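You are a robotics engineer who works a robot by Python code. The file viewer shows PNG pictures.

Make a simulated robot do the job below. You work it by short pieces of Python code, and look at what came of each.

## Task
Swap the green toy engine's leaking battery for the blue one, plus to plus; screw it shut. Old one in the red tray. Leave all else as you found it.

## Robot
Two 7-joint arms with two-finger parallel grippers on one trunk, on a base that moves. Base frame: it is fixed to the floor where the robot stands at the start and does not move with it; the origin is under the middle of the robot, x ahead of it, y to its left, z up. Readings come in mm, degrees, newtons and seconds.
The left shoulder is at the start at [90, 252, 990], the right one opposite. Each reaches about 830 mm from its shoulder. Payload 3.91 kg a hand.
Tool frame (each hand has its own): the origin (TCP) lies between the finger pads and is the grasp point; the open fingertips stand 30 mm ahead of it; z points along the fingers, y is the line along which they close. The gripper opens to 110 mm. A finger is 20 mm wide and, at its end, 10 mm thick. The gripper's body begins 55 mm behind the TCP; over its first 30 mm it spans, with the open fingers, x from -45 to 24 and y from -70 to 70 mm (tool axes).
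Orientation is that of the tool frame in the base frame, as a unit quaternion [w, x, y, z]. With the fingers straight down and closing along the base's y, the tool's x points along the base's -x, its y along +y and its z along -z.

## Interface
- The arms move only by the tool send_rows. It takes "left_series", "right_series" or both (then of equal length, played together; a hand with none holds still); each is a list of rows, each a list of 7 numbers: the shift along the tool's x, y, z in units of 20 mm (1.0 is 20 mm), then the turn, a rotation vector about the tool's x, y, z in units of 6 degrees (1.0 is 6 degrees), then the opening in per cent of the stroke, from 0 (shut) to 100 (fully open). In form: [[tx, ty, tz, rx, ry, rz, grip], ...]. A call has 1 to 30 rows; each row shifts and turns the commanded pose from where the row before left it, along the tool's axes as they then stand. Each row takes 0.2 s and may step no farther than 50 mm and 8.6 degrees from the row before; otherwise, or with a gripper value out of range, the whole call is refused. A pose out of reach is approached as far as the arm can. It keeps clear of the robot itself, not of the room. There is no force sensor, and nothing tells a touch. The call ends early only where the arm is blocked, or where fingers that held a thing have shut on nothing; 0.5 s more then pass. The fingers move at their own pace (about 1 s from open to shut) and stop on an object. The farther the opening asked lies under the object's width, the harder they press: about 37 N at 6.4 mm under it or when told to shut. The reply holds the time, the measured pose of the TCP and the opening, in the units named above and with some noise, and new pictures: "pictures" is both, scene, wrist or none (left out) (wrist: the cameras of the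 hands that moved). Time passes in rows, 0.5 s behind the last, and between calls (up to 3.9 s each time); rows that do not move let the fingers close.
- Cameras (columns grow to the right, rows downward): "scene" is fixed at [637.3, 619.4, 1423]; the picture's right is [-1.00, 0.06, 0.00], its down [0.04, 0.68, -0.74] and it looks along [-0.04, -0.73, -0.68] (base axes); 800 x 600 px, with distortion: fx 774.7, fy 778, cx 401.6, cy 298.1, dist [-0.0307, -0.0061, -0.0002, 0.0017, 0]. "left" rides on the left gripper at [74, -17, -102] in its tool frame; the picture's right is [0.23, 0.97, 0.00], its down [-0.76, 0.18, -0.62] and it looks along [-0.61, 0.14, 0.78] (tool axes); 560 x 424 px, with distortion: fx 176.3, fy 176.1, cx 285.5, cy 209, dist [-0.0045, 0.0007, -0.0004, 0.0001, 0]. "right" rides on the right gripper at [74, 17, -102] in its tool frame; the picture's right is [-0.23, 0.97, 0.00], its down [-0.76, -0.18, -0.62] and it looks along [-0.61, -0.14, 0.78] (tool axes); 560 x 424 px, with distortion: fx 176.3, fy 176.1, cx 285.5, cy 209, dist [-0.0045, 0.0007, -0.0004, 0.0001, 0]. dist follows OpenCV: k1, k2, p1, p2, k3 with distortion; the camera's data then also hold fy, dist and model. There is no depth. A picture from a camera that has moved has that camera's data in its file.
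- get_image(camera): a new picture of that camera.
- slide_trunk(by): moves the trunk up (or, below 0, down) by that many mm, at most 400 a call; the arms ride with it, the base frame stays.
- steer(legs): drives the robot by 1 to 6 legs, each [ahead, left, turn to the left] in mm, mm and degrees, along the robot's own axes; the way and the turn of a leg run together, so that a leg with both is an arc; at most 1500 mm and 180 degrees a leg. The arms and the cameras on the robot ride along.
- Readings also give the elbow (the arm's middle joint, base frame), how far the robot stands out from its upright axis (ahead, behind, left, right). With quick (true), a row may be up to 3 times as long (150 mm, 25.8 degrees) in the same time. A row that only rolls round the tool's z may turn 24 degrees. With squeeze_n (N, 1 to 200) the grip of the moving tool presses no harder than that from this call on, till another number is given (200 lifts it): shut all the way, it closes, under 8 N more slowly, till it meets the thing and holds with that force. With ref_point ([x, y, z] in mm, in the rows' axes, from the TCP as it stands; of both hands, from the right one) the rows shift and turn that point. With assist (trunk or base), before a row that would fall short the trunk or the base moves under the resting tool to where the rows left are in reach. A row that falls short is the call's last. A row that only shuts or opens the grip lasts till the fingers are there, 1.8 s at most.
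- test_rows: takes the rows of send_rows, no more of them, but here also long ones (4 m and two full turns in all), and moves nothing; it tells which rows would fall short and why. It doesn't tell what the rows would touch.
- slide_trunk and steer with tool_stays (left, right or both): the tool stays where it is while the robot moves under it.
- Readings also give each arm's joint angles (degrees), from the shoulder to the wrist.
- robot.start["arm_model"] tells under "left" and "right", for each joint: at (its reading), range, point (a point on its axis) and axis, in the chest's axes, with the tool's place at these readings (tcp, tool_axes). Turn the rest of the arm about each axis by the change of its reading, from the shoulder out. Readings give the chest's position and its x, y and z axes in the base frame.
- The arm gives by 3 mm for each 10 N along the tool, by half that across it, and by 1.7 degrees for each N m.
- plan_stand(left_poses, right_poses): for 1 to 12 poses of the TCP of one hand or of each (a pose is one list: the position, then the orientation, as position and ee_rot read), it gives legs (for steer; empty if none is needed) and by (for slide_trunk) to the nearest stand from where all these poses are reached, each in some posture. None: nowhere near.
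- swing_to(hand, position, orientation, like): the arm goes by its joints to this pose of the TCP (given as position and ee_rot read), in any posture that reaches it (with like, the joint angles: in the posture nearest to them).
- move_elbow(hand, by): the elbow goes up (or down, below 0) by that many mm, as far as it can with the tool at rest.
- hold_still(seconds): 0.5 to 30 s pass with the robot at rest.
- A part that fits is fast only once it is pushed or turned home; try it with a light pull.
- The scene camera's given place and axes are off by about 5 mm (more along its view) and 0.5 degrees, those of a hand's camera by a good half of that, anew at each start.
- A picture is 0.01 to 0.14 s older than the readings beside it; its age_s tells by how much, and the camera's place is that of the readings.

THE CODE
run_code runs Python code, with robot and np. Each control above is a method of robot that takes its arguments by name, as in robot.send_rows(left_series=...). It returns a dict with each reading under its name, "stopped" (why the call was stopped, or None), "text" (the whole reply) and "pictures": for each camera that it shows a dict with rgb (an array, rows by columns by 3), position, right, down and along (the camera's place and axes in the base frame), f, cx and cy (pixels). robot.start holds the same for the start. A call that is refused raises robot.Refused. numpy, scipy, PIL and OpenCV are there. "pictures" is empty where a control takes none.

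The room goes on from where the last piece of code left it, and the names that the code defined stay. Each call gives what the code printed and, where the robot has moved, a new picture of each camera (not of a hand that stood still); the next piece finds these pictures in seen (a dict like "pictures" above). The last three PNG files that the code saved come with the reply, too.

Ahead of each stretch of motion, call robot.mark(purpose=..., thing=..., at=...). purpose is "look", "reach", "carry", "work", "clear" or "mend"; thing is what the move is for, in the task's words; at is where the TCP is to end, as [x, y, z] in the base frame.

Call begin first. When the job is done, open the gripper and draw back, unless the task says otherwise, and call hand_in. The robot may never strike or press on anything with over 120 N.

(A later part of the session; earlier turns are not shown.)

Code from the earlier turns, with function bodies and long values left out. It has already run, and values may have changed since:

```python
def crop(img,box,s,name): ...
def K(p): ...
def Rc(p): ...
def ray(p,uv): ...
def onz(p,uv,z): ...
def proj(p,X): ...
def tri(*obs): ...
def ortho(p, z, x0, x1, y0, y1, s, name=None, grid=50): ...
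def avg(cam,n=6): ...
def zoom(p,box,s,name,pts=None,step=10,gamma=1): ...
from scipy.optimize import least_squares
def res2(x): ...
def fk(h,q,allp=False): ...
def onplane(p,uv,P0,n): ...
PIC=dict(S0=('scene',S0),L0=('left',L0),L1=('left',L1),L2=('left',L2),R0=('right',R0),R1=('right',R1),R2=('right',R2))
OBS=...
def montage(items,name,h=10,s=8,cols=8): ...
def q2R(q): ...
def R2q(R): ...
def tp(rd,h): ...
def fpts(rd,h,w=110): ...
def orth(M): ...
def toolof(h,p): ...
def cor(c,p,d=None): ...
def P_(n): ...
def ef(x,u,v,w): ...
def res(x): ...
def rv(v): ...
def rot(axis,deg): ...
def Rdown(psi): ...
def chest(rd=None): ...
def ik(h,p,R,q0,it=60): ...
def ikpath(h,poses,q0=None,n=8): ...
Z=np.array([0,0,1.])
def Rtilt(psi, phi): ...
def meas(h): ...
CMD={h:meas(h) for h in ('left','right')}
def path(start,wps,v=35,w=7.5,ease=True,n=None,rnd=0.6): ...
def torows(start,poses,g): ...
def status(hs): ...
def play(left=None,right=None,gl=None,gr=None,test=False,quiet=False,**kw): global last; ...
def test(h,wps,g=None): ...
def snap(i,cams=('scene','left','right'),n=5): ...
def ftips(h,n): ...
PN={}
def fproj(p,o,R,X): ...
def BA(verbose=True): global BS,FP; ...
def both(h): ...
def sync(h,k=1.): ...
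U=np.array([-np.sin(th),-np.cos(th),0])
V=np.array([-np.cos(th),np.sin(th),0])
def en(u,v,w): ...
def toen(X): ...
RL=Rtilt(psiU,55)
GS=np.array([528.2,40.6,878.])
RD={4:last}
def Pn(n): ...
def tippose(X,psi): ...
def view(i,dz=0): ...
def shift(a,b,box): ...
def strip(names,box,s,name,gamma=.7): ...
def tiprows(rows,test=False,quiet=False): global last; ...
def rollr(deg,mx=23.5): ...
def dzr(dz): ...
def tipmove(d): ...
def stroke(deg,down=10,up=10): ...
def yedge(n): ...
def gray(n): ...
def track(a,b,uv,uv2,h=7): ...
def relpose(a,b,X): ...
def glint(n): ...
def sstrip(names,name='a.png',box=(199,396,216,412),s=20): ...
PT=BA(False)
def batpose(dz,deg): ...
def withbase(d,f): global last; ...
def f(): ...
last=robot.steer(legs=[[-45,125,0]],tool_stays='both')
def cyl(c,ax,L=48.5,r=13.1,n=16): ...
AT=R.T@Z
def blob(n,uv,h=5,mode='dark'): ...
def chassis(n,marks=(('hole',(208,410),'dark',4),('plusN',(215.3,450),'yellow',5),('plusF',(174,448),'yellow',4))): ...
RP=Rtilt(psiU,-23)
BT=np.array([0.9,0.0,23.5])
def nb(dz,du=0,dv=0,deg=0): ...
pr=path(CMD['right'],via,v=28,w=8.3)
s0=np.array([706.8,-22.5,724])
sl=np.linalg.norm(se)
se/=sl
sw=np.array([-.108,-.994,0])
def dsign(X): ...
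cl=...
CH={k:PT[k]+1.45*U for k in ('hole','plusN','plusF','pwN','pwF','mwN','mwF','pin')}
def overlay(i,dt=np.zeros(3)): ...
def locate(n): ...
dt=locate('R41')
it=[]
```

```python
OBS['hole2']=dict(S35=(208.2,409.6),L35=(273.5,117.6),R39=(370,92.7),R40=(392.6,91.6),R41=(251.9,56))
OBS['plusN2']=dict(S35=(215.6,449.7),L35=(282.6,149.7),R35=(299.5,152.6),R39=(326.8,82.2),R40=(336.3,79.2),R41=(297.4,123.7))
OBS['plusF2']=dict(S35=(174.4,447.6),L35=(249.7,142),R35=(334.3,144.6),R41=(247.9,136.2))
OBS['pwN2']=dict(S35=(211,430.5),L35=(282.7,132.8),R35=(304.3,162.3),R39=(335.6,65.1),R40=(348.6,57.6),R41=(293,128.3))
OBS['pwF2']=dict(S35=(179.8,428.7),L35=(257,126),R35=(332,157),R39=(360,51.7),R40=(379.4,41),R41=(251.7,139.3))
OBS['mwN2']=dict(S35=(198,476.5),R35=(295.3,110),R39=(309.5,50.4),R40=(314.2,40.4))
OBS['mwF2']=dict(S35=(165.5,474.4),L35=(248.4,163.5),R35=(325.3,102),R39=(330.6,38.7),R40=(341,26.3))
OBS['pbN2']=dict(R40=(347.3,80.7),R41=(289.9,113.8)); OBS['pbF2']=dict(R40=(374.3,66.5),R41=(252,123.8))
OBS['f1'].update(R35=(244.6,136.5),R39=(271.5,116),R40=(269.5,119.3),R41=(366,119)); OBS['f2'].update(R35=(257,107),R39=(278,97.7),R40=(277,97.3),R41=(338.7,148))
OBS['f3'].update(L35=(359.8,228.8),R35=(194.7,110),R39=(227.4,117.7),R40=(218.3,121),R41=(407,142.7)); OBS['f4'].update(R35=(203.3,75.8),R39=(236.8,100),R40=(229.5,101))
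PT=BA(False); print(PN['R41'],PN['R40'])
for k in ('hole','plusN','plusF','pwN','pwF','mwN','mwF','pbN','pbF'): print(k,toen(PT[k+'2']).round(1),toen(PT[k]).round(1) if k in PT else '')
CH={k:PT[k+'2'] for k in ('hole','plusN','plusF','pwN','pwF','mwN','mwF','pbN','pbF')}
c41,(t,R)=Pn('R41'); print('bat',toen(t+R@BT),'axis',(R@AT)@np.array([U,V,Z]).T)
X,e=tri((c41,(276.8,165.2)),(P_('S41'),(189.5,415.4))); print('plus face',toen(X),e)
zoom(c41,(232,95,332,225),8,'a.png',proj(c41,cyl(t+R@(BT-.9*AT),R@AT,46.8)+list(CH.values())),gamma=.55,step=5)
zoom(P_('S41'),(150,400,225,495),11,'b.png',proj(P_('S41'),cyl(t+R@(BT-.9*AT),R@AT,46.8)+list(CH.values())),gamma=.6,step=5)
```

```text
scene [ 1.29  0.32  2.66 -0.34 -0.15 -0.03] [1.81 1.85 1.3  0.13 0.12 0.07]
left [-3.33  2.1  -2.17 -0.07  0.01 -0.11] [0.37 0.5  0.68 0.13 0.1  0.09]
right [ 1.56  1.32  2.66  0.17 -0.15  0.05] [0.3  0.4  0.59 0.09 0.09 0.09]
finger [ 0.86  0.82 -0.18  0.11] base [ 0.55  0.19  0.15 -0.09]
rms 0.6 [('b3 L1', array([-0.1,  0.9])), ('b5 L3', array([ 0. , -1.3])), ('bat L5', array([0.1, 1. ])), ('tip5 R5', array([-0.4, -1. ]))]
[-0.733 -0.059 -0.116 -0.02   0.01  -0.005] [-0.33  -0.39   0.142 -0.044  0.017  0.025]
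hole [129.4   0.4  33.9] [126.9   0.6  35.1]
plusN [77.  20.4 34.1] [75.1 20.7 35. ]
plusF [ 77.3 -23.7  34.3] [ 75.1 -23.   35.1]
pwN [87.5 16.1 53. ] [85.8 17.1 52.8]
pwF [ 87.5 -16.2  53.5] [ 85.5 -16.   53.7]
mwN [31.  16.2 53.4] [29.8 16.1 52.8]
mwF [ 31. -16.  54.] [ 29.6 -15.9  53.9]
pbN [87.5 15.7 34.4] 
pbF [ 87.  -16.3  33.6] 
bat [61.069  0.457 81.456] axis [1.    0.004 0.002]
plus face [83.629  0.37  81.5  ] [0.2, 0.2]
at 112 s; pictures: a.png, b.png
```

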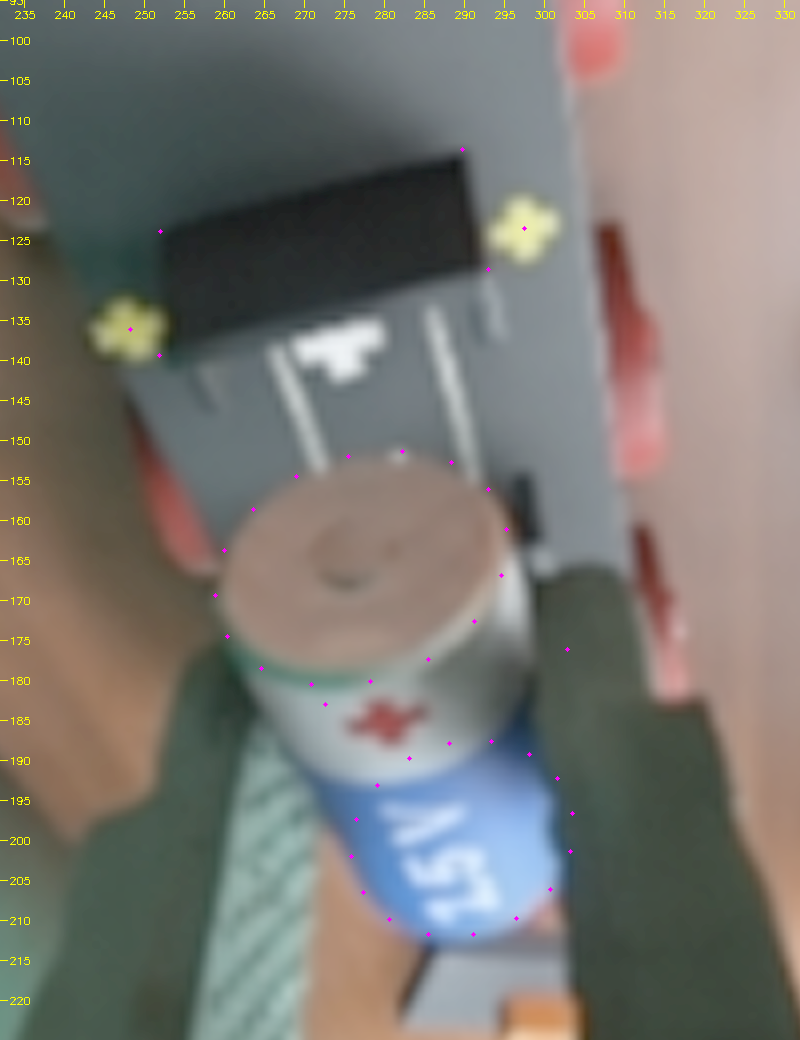

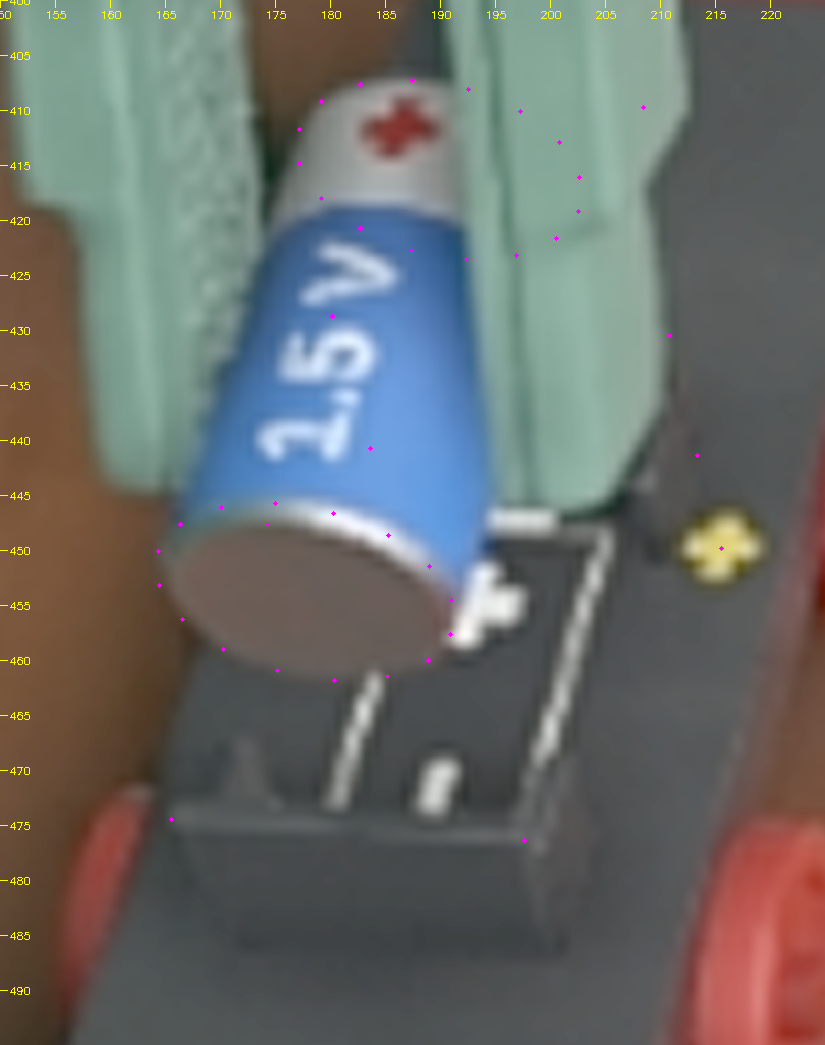

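```python
CMD['right']=(t.copy(),orth(R+CMD['right'][1])); BC2=en(59.2,0,47.1)
play(None,[nb(28),nb(21.5)]); snap(42,('scene','right')); RD[42]=last
dt=locate('R42'); overlay(42,dt)
```

```text
t 112.3 rows 2 chest [261.0, 173.3, 1097.3]
right pos [826.4 134.2 810.8] err [ 0.5  1.6 -1.3] rot err [-0.1  0.3 -0.1] read [826.9, 135.2, 810.8] w 24.5 q [120.2, 15.9, -108.8, 66.2, 113.3, -54.5, -41.7] elb [604.5, -144.2, 1072.6]
dt [ 0.45 -0.86 -0.76] [-0.9  0.2  0.2 -0.1  0.9 -0.5  0.6 -1.1 -1. ]
bat centre [58.37 -0.76 66.51] cmd [59.2 -0.  68.6]
at 112 s; pictures: scene, right, a.png, b.png
```

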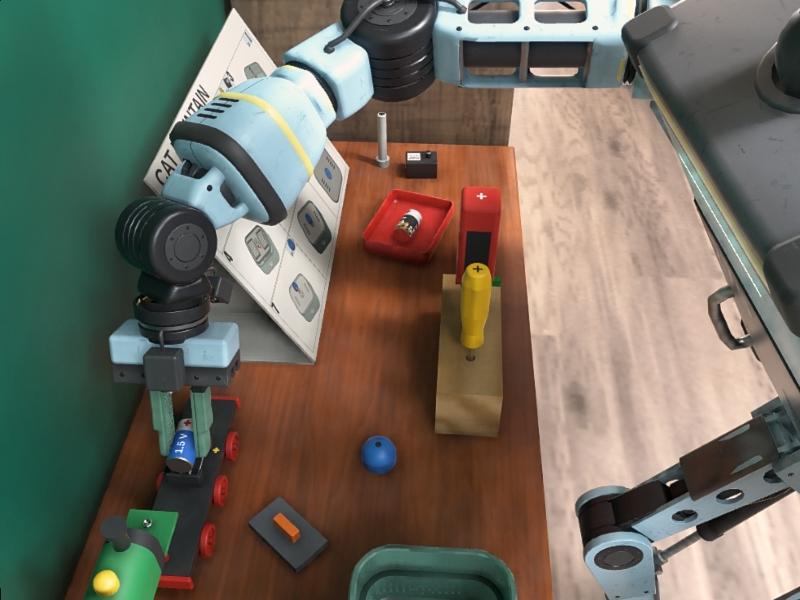

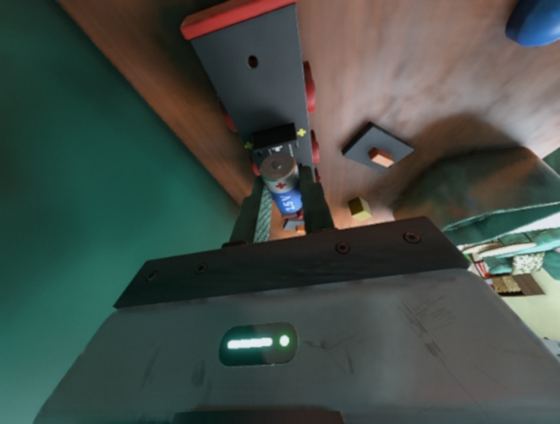

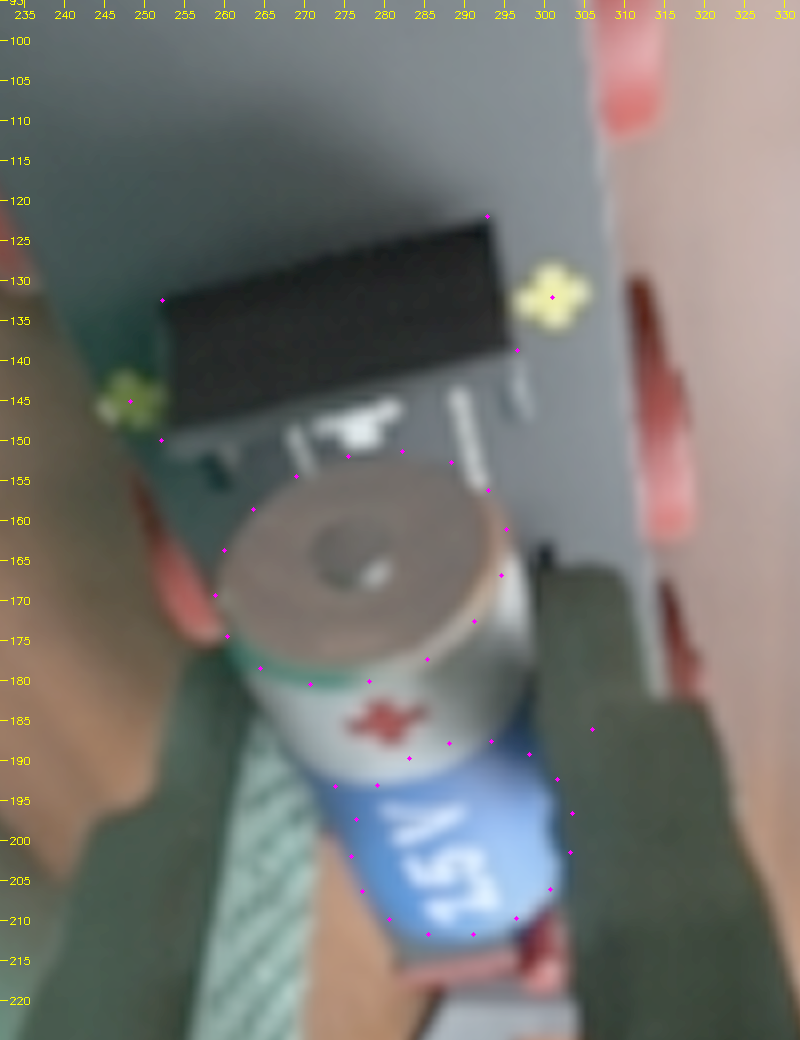

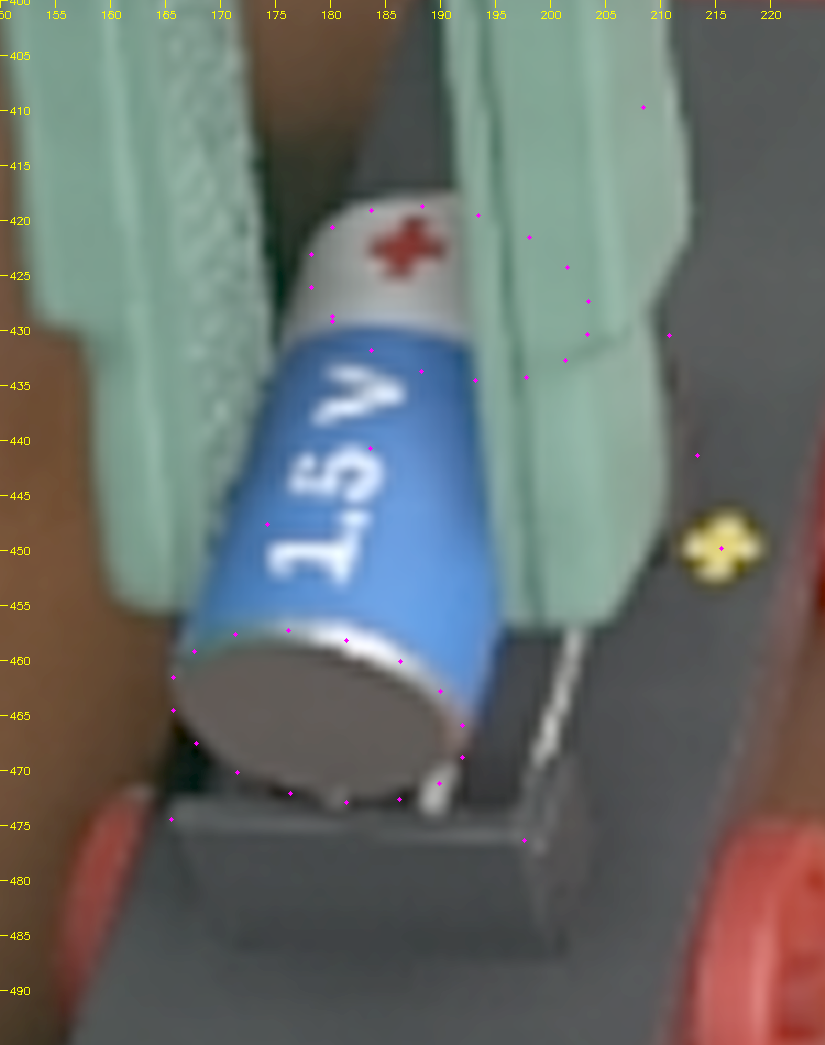

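```python
CMD['right']=(CMD['right'][0]-0.75*U-0.7*V-1.2*Z,CMD['right'][1])
play(None,[nb(20,.3),nb(16,.3),nb(11,.1),nb(6)]); snap(43,('scene','right')); RD[43]=last
dt=locate('R43'); overlay(43,dt); print('rear',shift('S41','S43',(172,568,200,595)))
```

```text
t 113.4 rows 4 chest [260.5, 173.3, 1097.3]
right pos [826.  133.6 798.9] err [0.1 1.1 2.3] rot err [-0.   0.2 -0.3] read [825.4, 133.6, 798.0] w 24.5 q [118.8, 15.7, -108.7, 65.6, 112.6, -53.7, -42.0] elb [601.8, -139.1, 1066.6]
dt [ 0.1  -0.36 -0.83] [-1.6  0.1 -0.2  0.2  2.5 -0.7  0.1 -0.4 -1. ]
bat centre [58.48 -0.05 54.55] cmd [59.2 -0.  53.1]
rear (array([-0.02,  0.06], dtype=float32), 1.0)
at 113 s; pictures: scene, right, a.png, b.png
```

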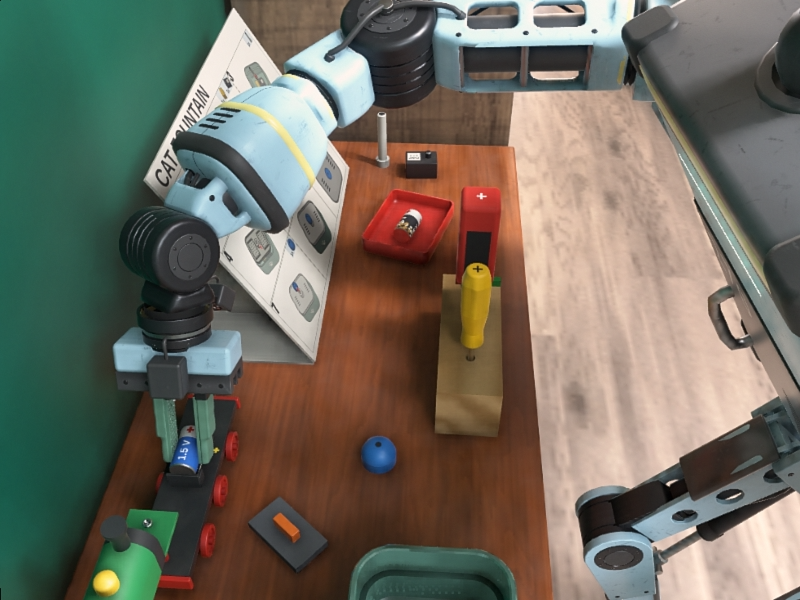

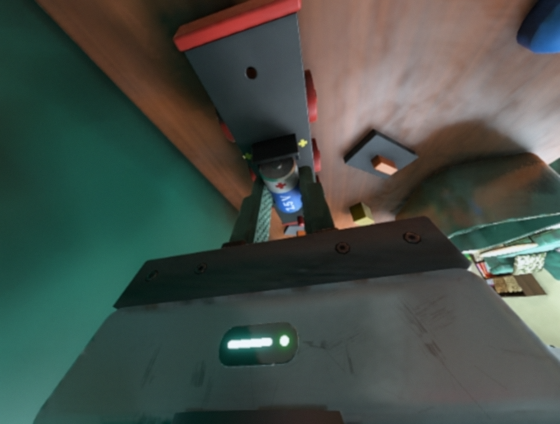

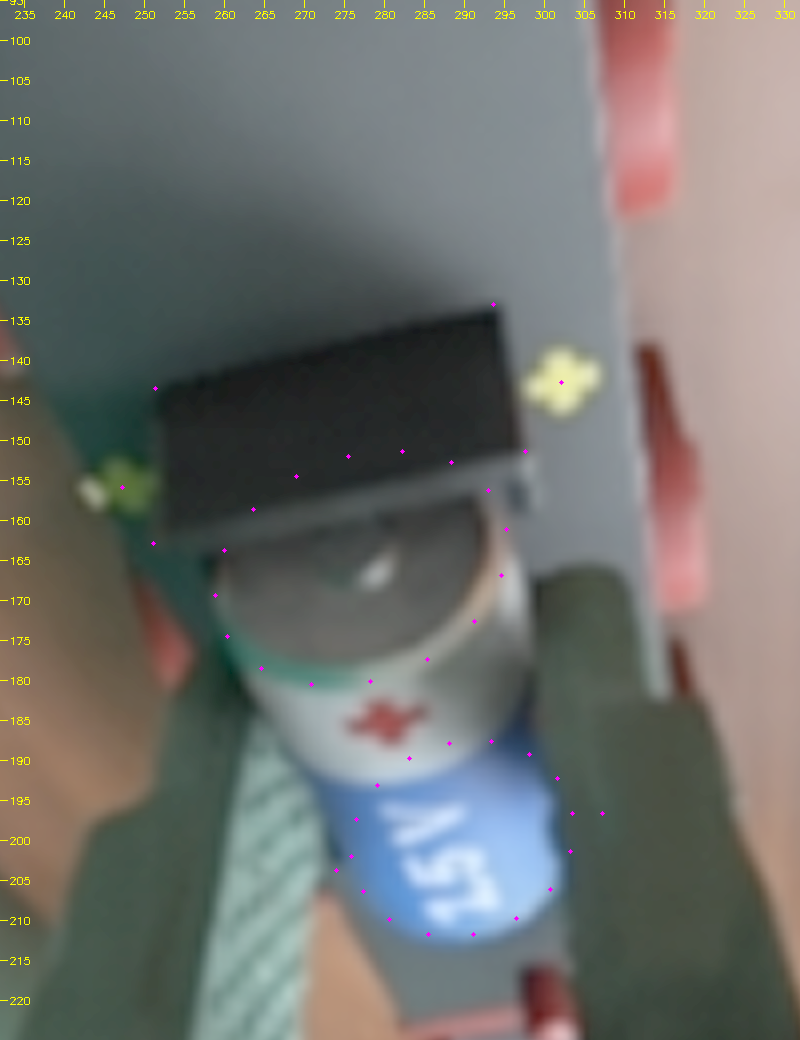

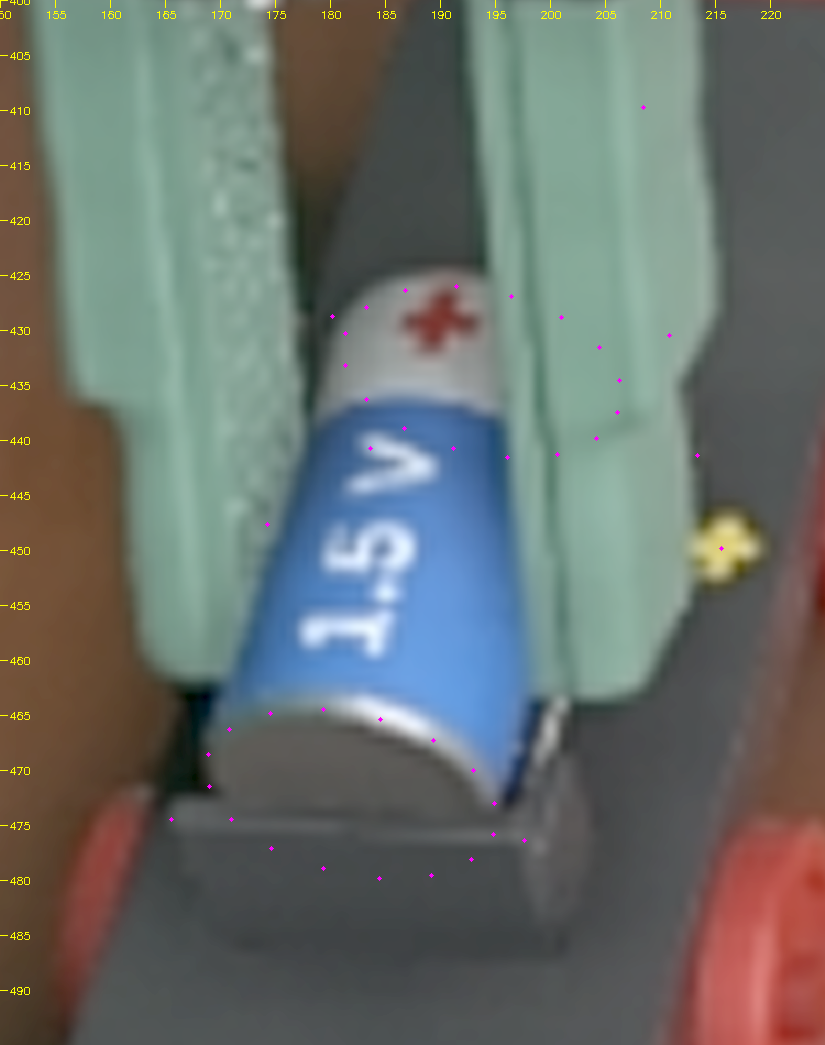

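```python
robot.mark(purpose='work',thing='blue battery',at=nb(0)[0].round().tolist())
play(None,[nb(3,.2),nb(0,.3),nb(-3,.3),nb(-5.5,.3)]); snap(44,('scene','right')); RD[44]=last
dt=locate('R44'); overlay(44,dt); print('rear',shift('S41','S44',(172,568,200,595)))
```

```text
t 114.3 rows 4 chest [259.2, 173.8, 1096.5]
right pos [826.3 134.2 790.9] err [0.4 1.9 5.8] rot err [ 0.   0.2 -0.3] read [826.2, 133.2, 789.0] w 24.5 q [117.7, 15.5, -108.5, 64.8, 112.2, -53.3, -42.5] elb [604.4, -139.4, 1057.9]
dt [-0.2  -0.73 -1.97] [-3.3  0.2  0.1  0.9  4.9 -2.1 -0.3 -0.9 -2.5]
bat centre [58.25 -0.04 45.41] cmd [59.5 -0.  41.6]
rear (array([0.01, 0.02], dtype=float32), 1.0)
at 114 s; pictures: scene, right, a.png, b.png
```

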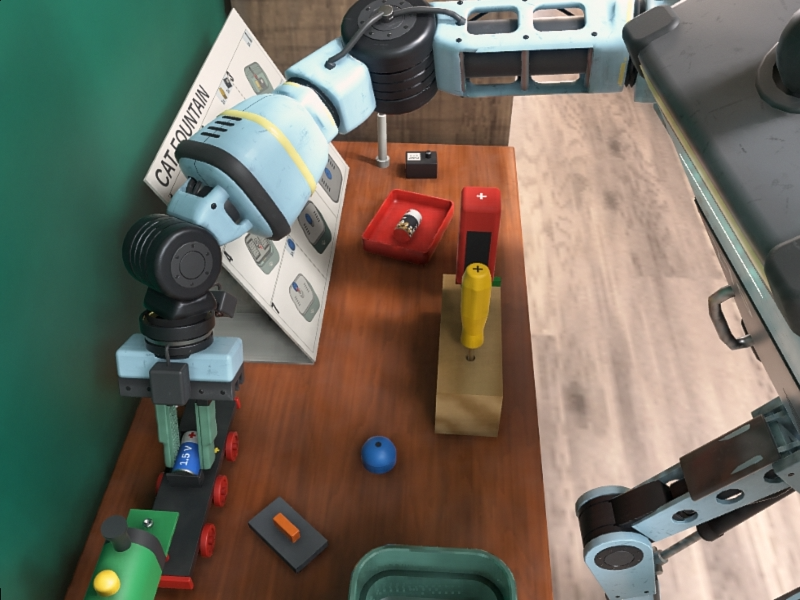

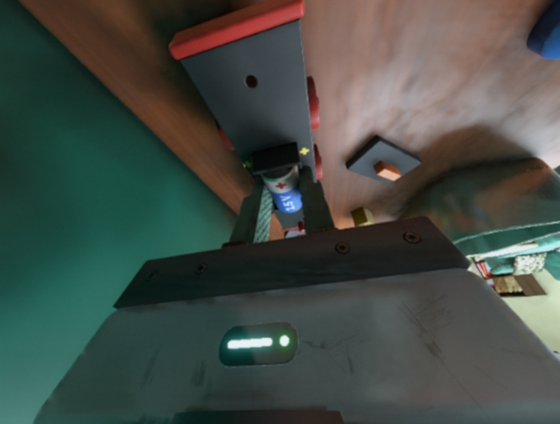

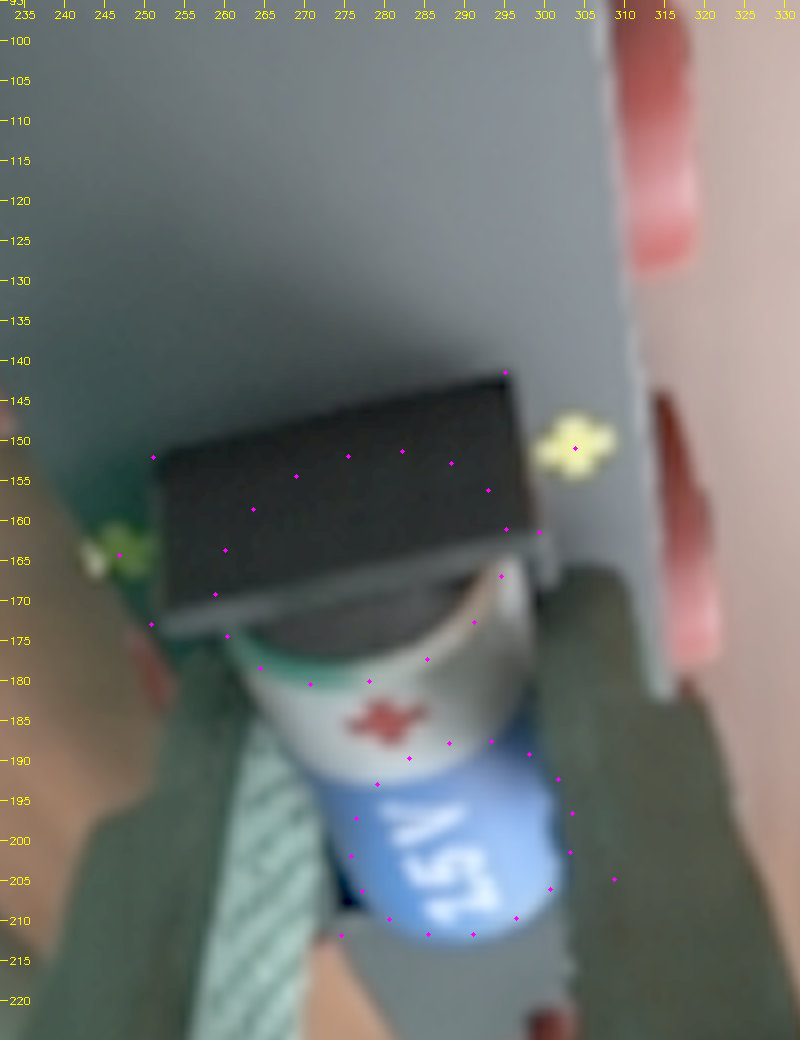

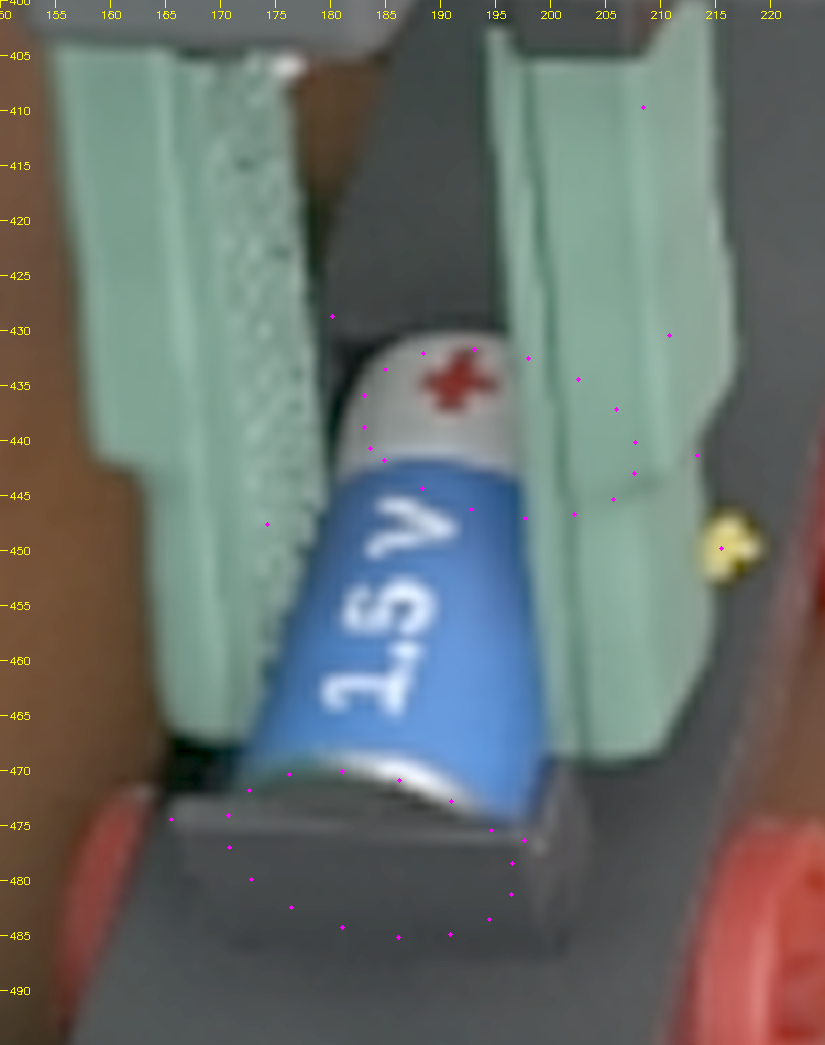

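```python
play(None,[nb(-1,.3),nb(3,.3)]); snap(45,('scene','right'),3); RD[45]=last
print('rear',shift('S44','S45',(172,568,200,595)),'wheel',shift('S44','S45',(226,428,243,466)),'bat',shift('S44','S45',(178,442,196,466)),'wall',shift('S44','S45',(162,474,206,490)),'R wall',shift('R44','R45',(246,138,312,172)),'R hole',shift('R44','R45',(240,68,262,95)))
```

```text
t 115.2 rows 2 chest [261.1, 173.3, 1095.7]
right pos [826.7 133.8 793.5] err [ 0.9  1.6 -0.1] rot err [-0.3  0.3 -0.2] read [825.5, 133.9, 792.2] w 24.5 q [119.0, 15.3, -110.0, 65.3, 113.4, -53.0, -42.4] elb [606.0, -138.6, 1061.6]
rear (array([-0.03, -0.81], dtype=float32), 0.99) wheel (array([-0.71, -1.46], dtype=float32), 0.91) bat (array([-0.66, -1.23], dtype=float32), 0.96) wall (array([-0.76, -1.14], dtype=float32), 0.9) R wall (array([-0.06, -0.13], dtype=float32), 1.0) R hole (array([-0.3 , -0.08], dtype=float32), 1.0)
at 115 s; pictures: scene
```

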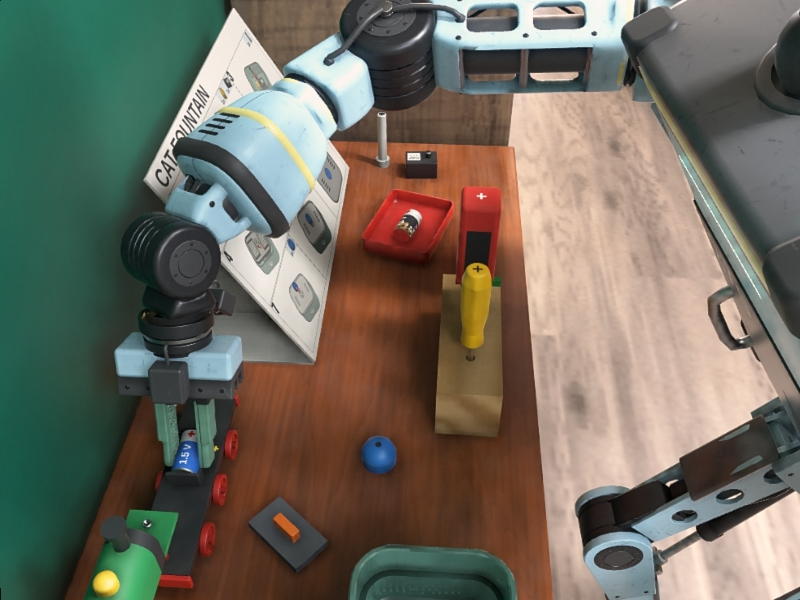

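```python
robot.mark(purpose='clear',thing='blue battery',at=nb(0)[0].round().tolist())
play(None,[nb(0.5,.3),nb(-.8,.3),nb(-.8,.3)],gr=[0,0,42],quiet=True)
RS2=Rdown(263.5)
wp=[(nb(0)[0]-RP[:,2]*10+[0,0,40],RP),([720,80,930],RS2),(GS+[40,10,95],RS2),(GS+[0,0,82],RS2),(GS,RS2),(GS+[0,0,90],RS2),([700,60,960],Rdown(290)),([817,72,925],Rdown(322)),([817,72,915],Rdown(230)),([817,72,915],Rdown(140)),([817,72,915],Rdown(70)),([817,72,915],Rdown(60)),([817,72,915],Rdown(54)),([817,72,915],Rdown(48))]
ikpath('right',wp); print(test('right',wp,42))
```

```text
right [825. 129. 840.] q [ 124.   18. -109.   69.  114.  -56.  -40.] err 0.0 0.0 elbow [ 603. -153. 1093.] wrist [ 817.   55. 1015.]
right [720  80 930] q [ 145.   22. -116.   97.  111.  -72.  -18.] err 0.0 0.0 elbow [ 574. -178. 1204.] wrist [ 720.   80. 1120.]
right [568.  51. 973.] q [ 158.   34. -114.  130.  114.  -71.    2.] err 0.0 0.0 elbow [ 517. -240. 1254.] wrist [ 568.   51. 1163.]
right [528.  41. 960.] q [ 159.   35. -114.  138.  112.  -68.    8.] err 0.0 0.0 elbow [ 510. -249. 1255.] wrist [ 528.   41. 1150.]
right [528.  41. 878.] q [ 150.   31. -123.  140.   94.  -60.   17.] err 0.0 0.0 elbow [ 546. -229. 1218.] wrist [ 528.   41. 1068.]
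right [528.  41. 968.] q [ 160.   36. -114.  138.  113.  -69.    8.] err 0.0 0.0 elbow [ 506. -250. 1259.] wrist [ 528.   41. 1158.]
right [700  60 960] q [ 147.   27. -113.  102.  111.  -76.  -43.] err 0.0 0.0 elbow [ 559. -207. 1212.] wrist [ 700.   60. 1150.]
right [817  72 925] q [ 135.   16. -110.   69.  109.  -80.  -92.] err 0.0 0.0 elbow [ 598. -142. 1157.] wrist [ 817.   72. 1115.]
right [817  72 915] q [ 139.   13. -120.   70.  117.  -74.   -3.] err 0.0 0.0 elbow [ 595. -130. 1177.] wrist [ 817.   72. 1105.]
right [817  72 915] q [ 145.    9. -132.   70.  129.  -67.   83.] err 0.0 0.0 elbow [ 588. -109. 1206.] wrist [ 817.   72. 1105.]
right [817  72 915] q [ 150.    4. -144.   69.  142.  -62.  147.] err 0.2 0.2 elbow [ 580.  -83. 1228.] wrist [ 817.   72. 1105.]
right [817  72 915] q [ 151.    3. -145.   69.  144.  -61.  156.] err 0.0 0.0 elbow [ 579.  -78. 1231.] wrist [ 817.   72. 1105.]
right [817  72 915] q [ 151.    2. -147.   69.  146.  -61.  161.] err 0.0 0.0 elbow [ 578.  -75. 1233.] wrist [ 817.   72. 1105.]
right [817  72 915] q [ 151.    2. -147.   69.  146.  -61.  167.] err 0.0 0.0 elbow [ 577.  -74. 1233.] wrist [ 817.   72. 1105.]
every row is in reach
at 116 s; pictures: scene, right
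```

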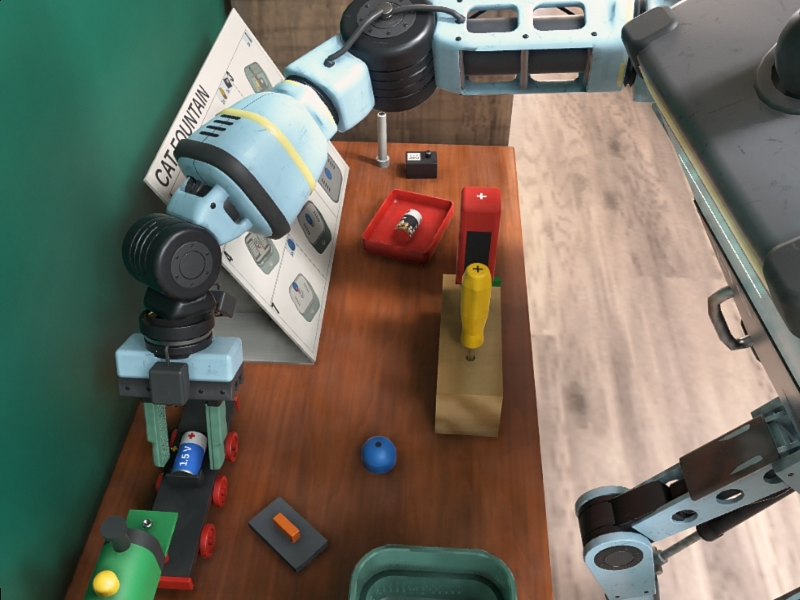

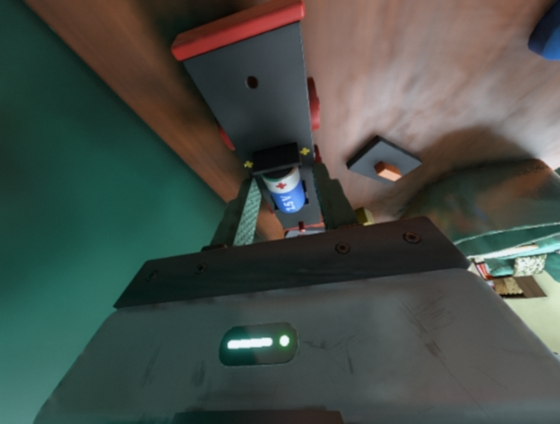

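```python
sync('right',.7)
pr=path(CMD['right'],[(nb(0)[0]-RP[:,2]*10+[0,0,35],RP),([712,92,862],RP)],v=32)
robot.mark(purpose='clear',thing='blue battery',at=[712,92,862])
play(None,pr); snap(46); RD[46]=last; chassis('S46')
zoom(P_('S46'),(110,380,260,600),5,'a.png',gamma=.7); zoom(P_('R46'),(40,40,280,260),5,'b.png',gamma=.7)
```

```text
t 117.9 rows 7 chest [260.9, 173.2, 1095.8]
right pos [710.8  91.8 861.4] err [-1.2 -0.2 -0.6] rot err [-0.  -0.2 -0.1] read [710.6, 90.6, 860.7] w 46.5 q [133.3, 33.5, -115.0, 104.7, 104.0, -48.2, -20.1] elb [565.9, -238.3, 1138.9]
S46 hole [ 1.01 -0.92  0.  ]
S46 plusN [ 1.17 -0.58  0.  ]
S46 plusF [ 0.95 -0.62  0.  ]
rear bumper [ 0.29  0.23 -0.  ]
at 118 s; pictures: scene, right, a.png, b.png
```

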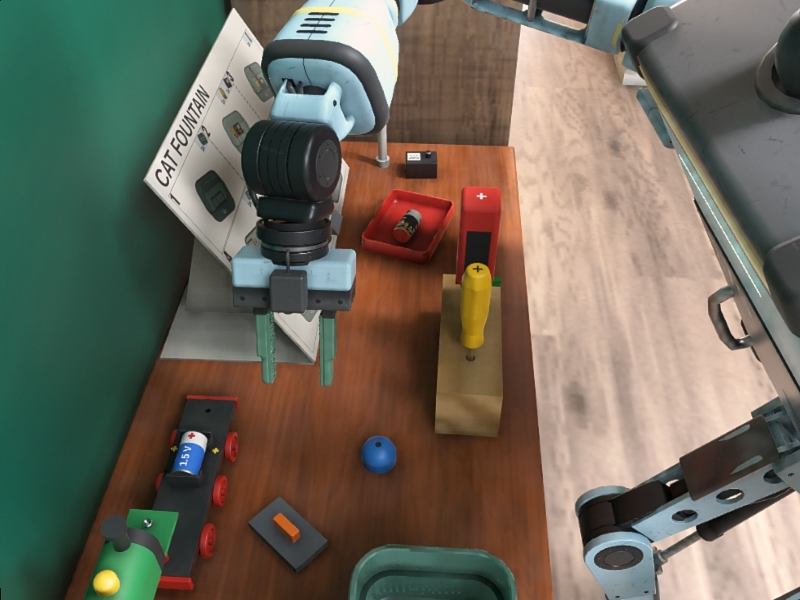

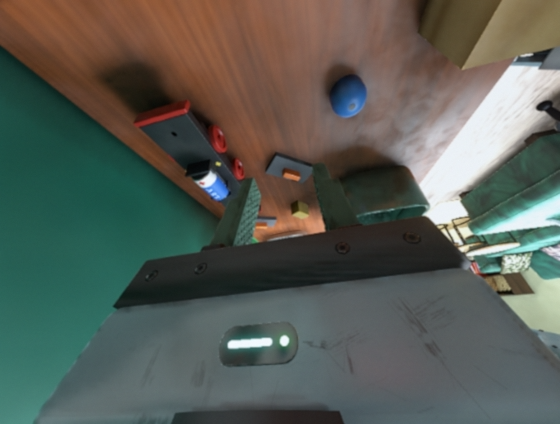

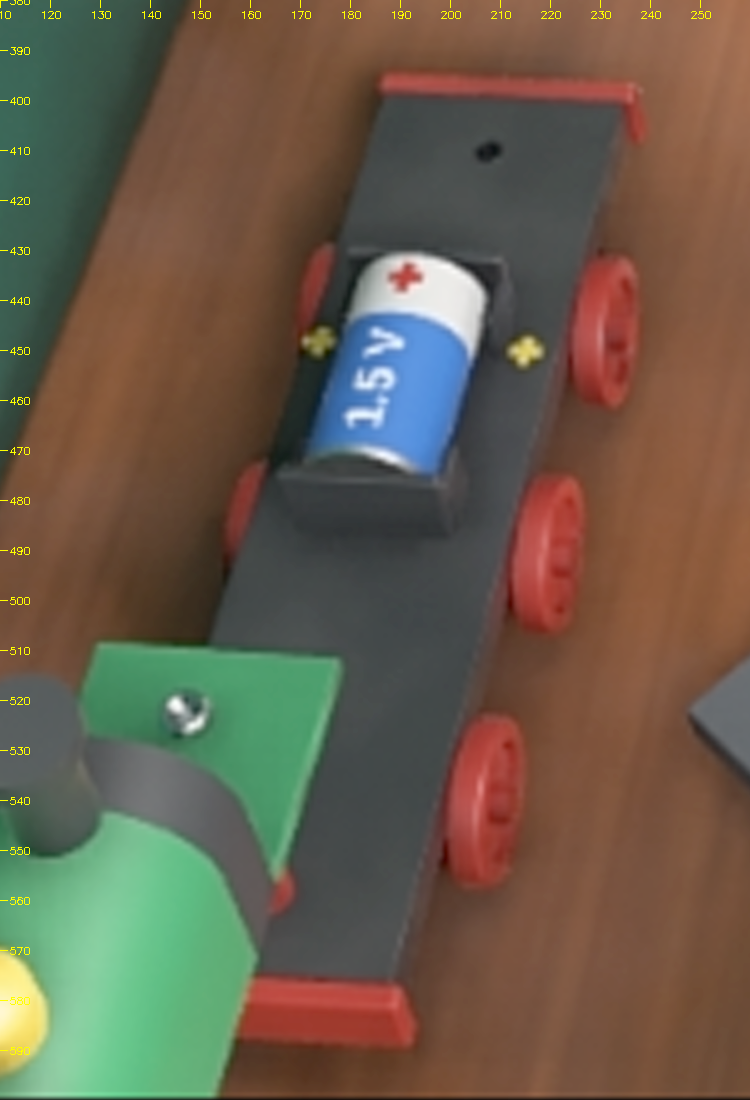

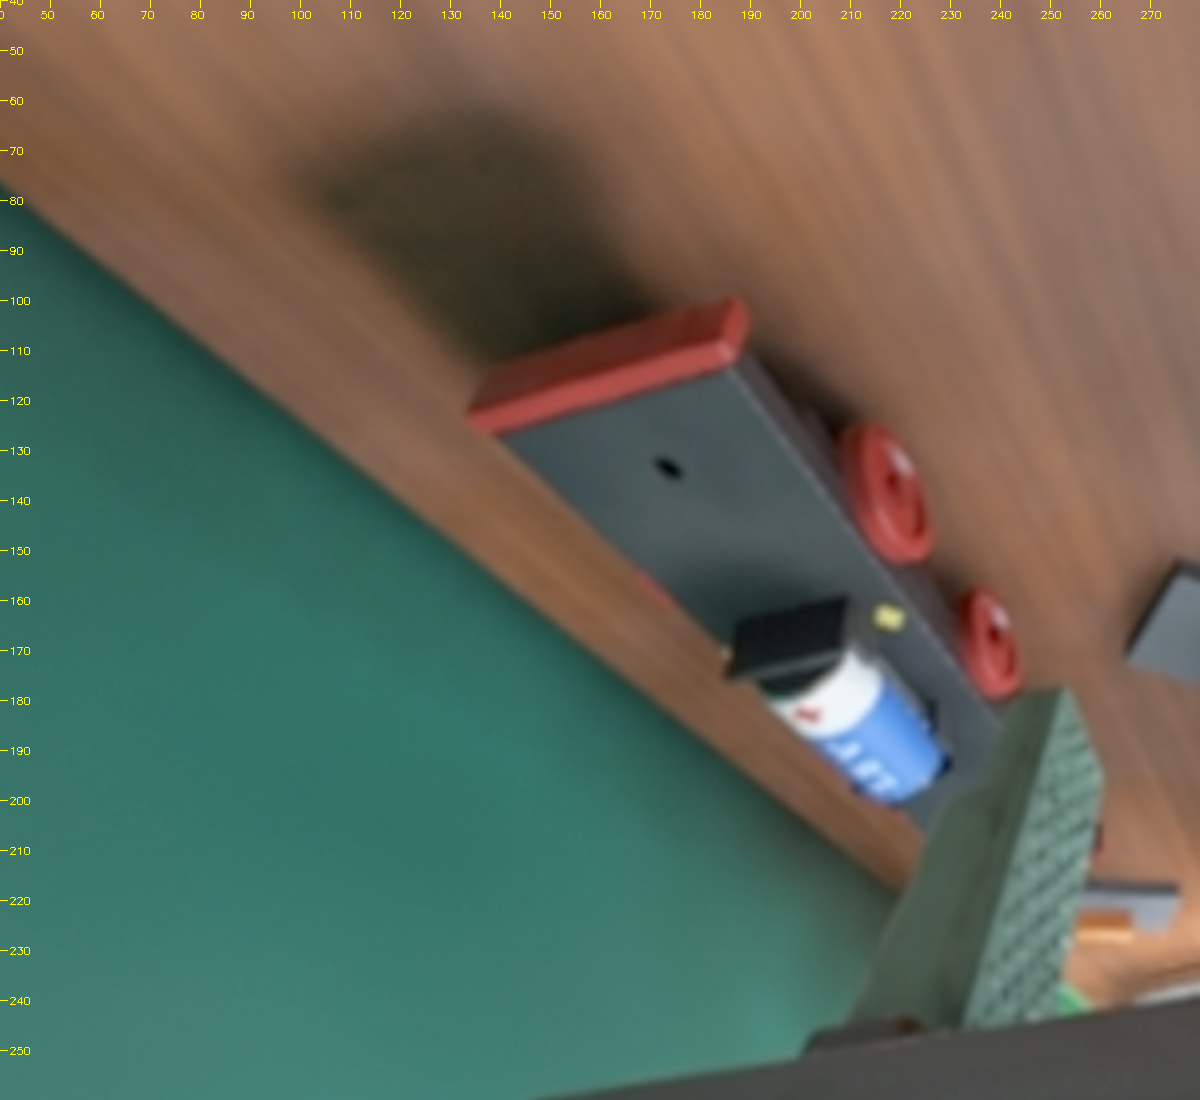

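```python
sync('left')
RL2=rot(Z,0.3)@RL; H0=np.array([834.2,206.3,787.4])+1.0*U-0.15*V-0.8*U
robot.mark(purpose='carry',thing='engine cover',at=H0.round().tolist())
pl=path(CMD['left'],[(H0+[0,0,58],RL2),(H0+[0,0,31],RL2)],v=24)
play(pl); snap(47); RD[47]=last
cv=[PT[k]+[0,0,31]+U for k in ('pf1','pf2','screw','chim','r1','r2','r3','r4')]
zoom(P_('S47'),(110,360,260,520),7,'a.png',proj(P_('S47'),cv),gamma=.7); zoom(P_('R47'),(100,90,250,260),7,'b.png',proj(P_('R47'),cv),gamma=.7)
strip(['L21','L47'],(240,35,365,235),5,'c.png',gamma=.6)
```

```text
t 120.4 rows 10 chest [260.0, 174.5, 1095.6]
left pos [834.7 207.4 818.5] err [0.4 1.3 0.1] rot err [ 0.2 -0.5  0.1] read [834.8, 207.8, 818.8] w 51.7 q [96.0, 18.3, -68.3, 54.4, 116.2, -66.3, 102.9] elb [576.9, 505.6, 958.4]
at 121 s; pictures: scene, left, a.png, b.png, c.png
```

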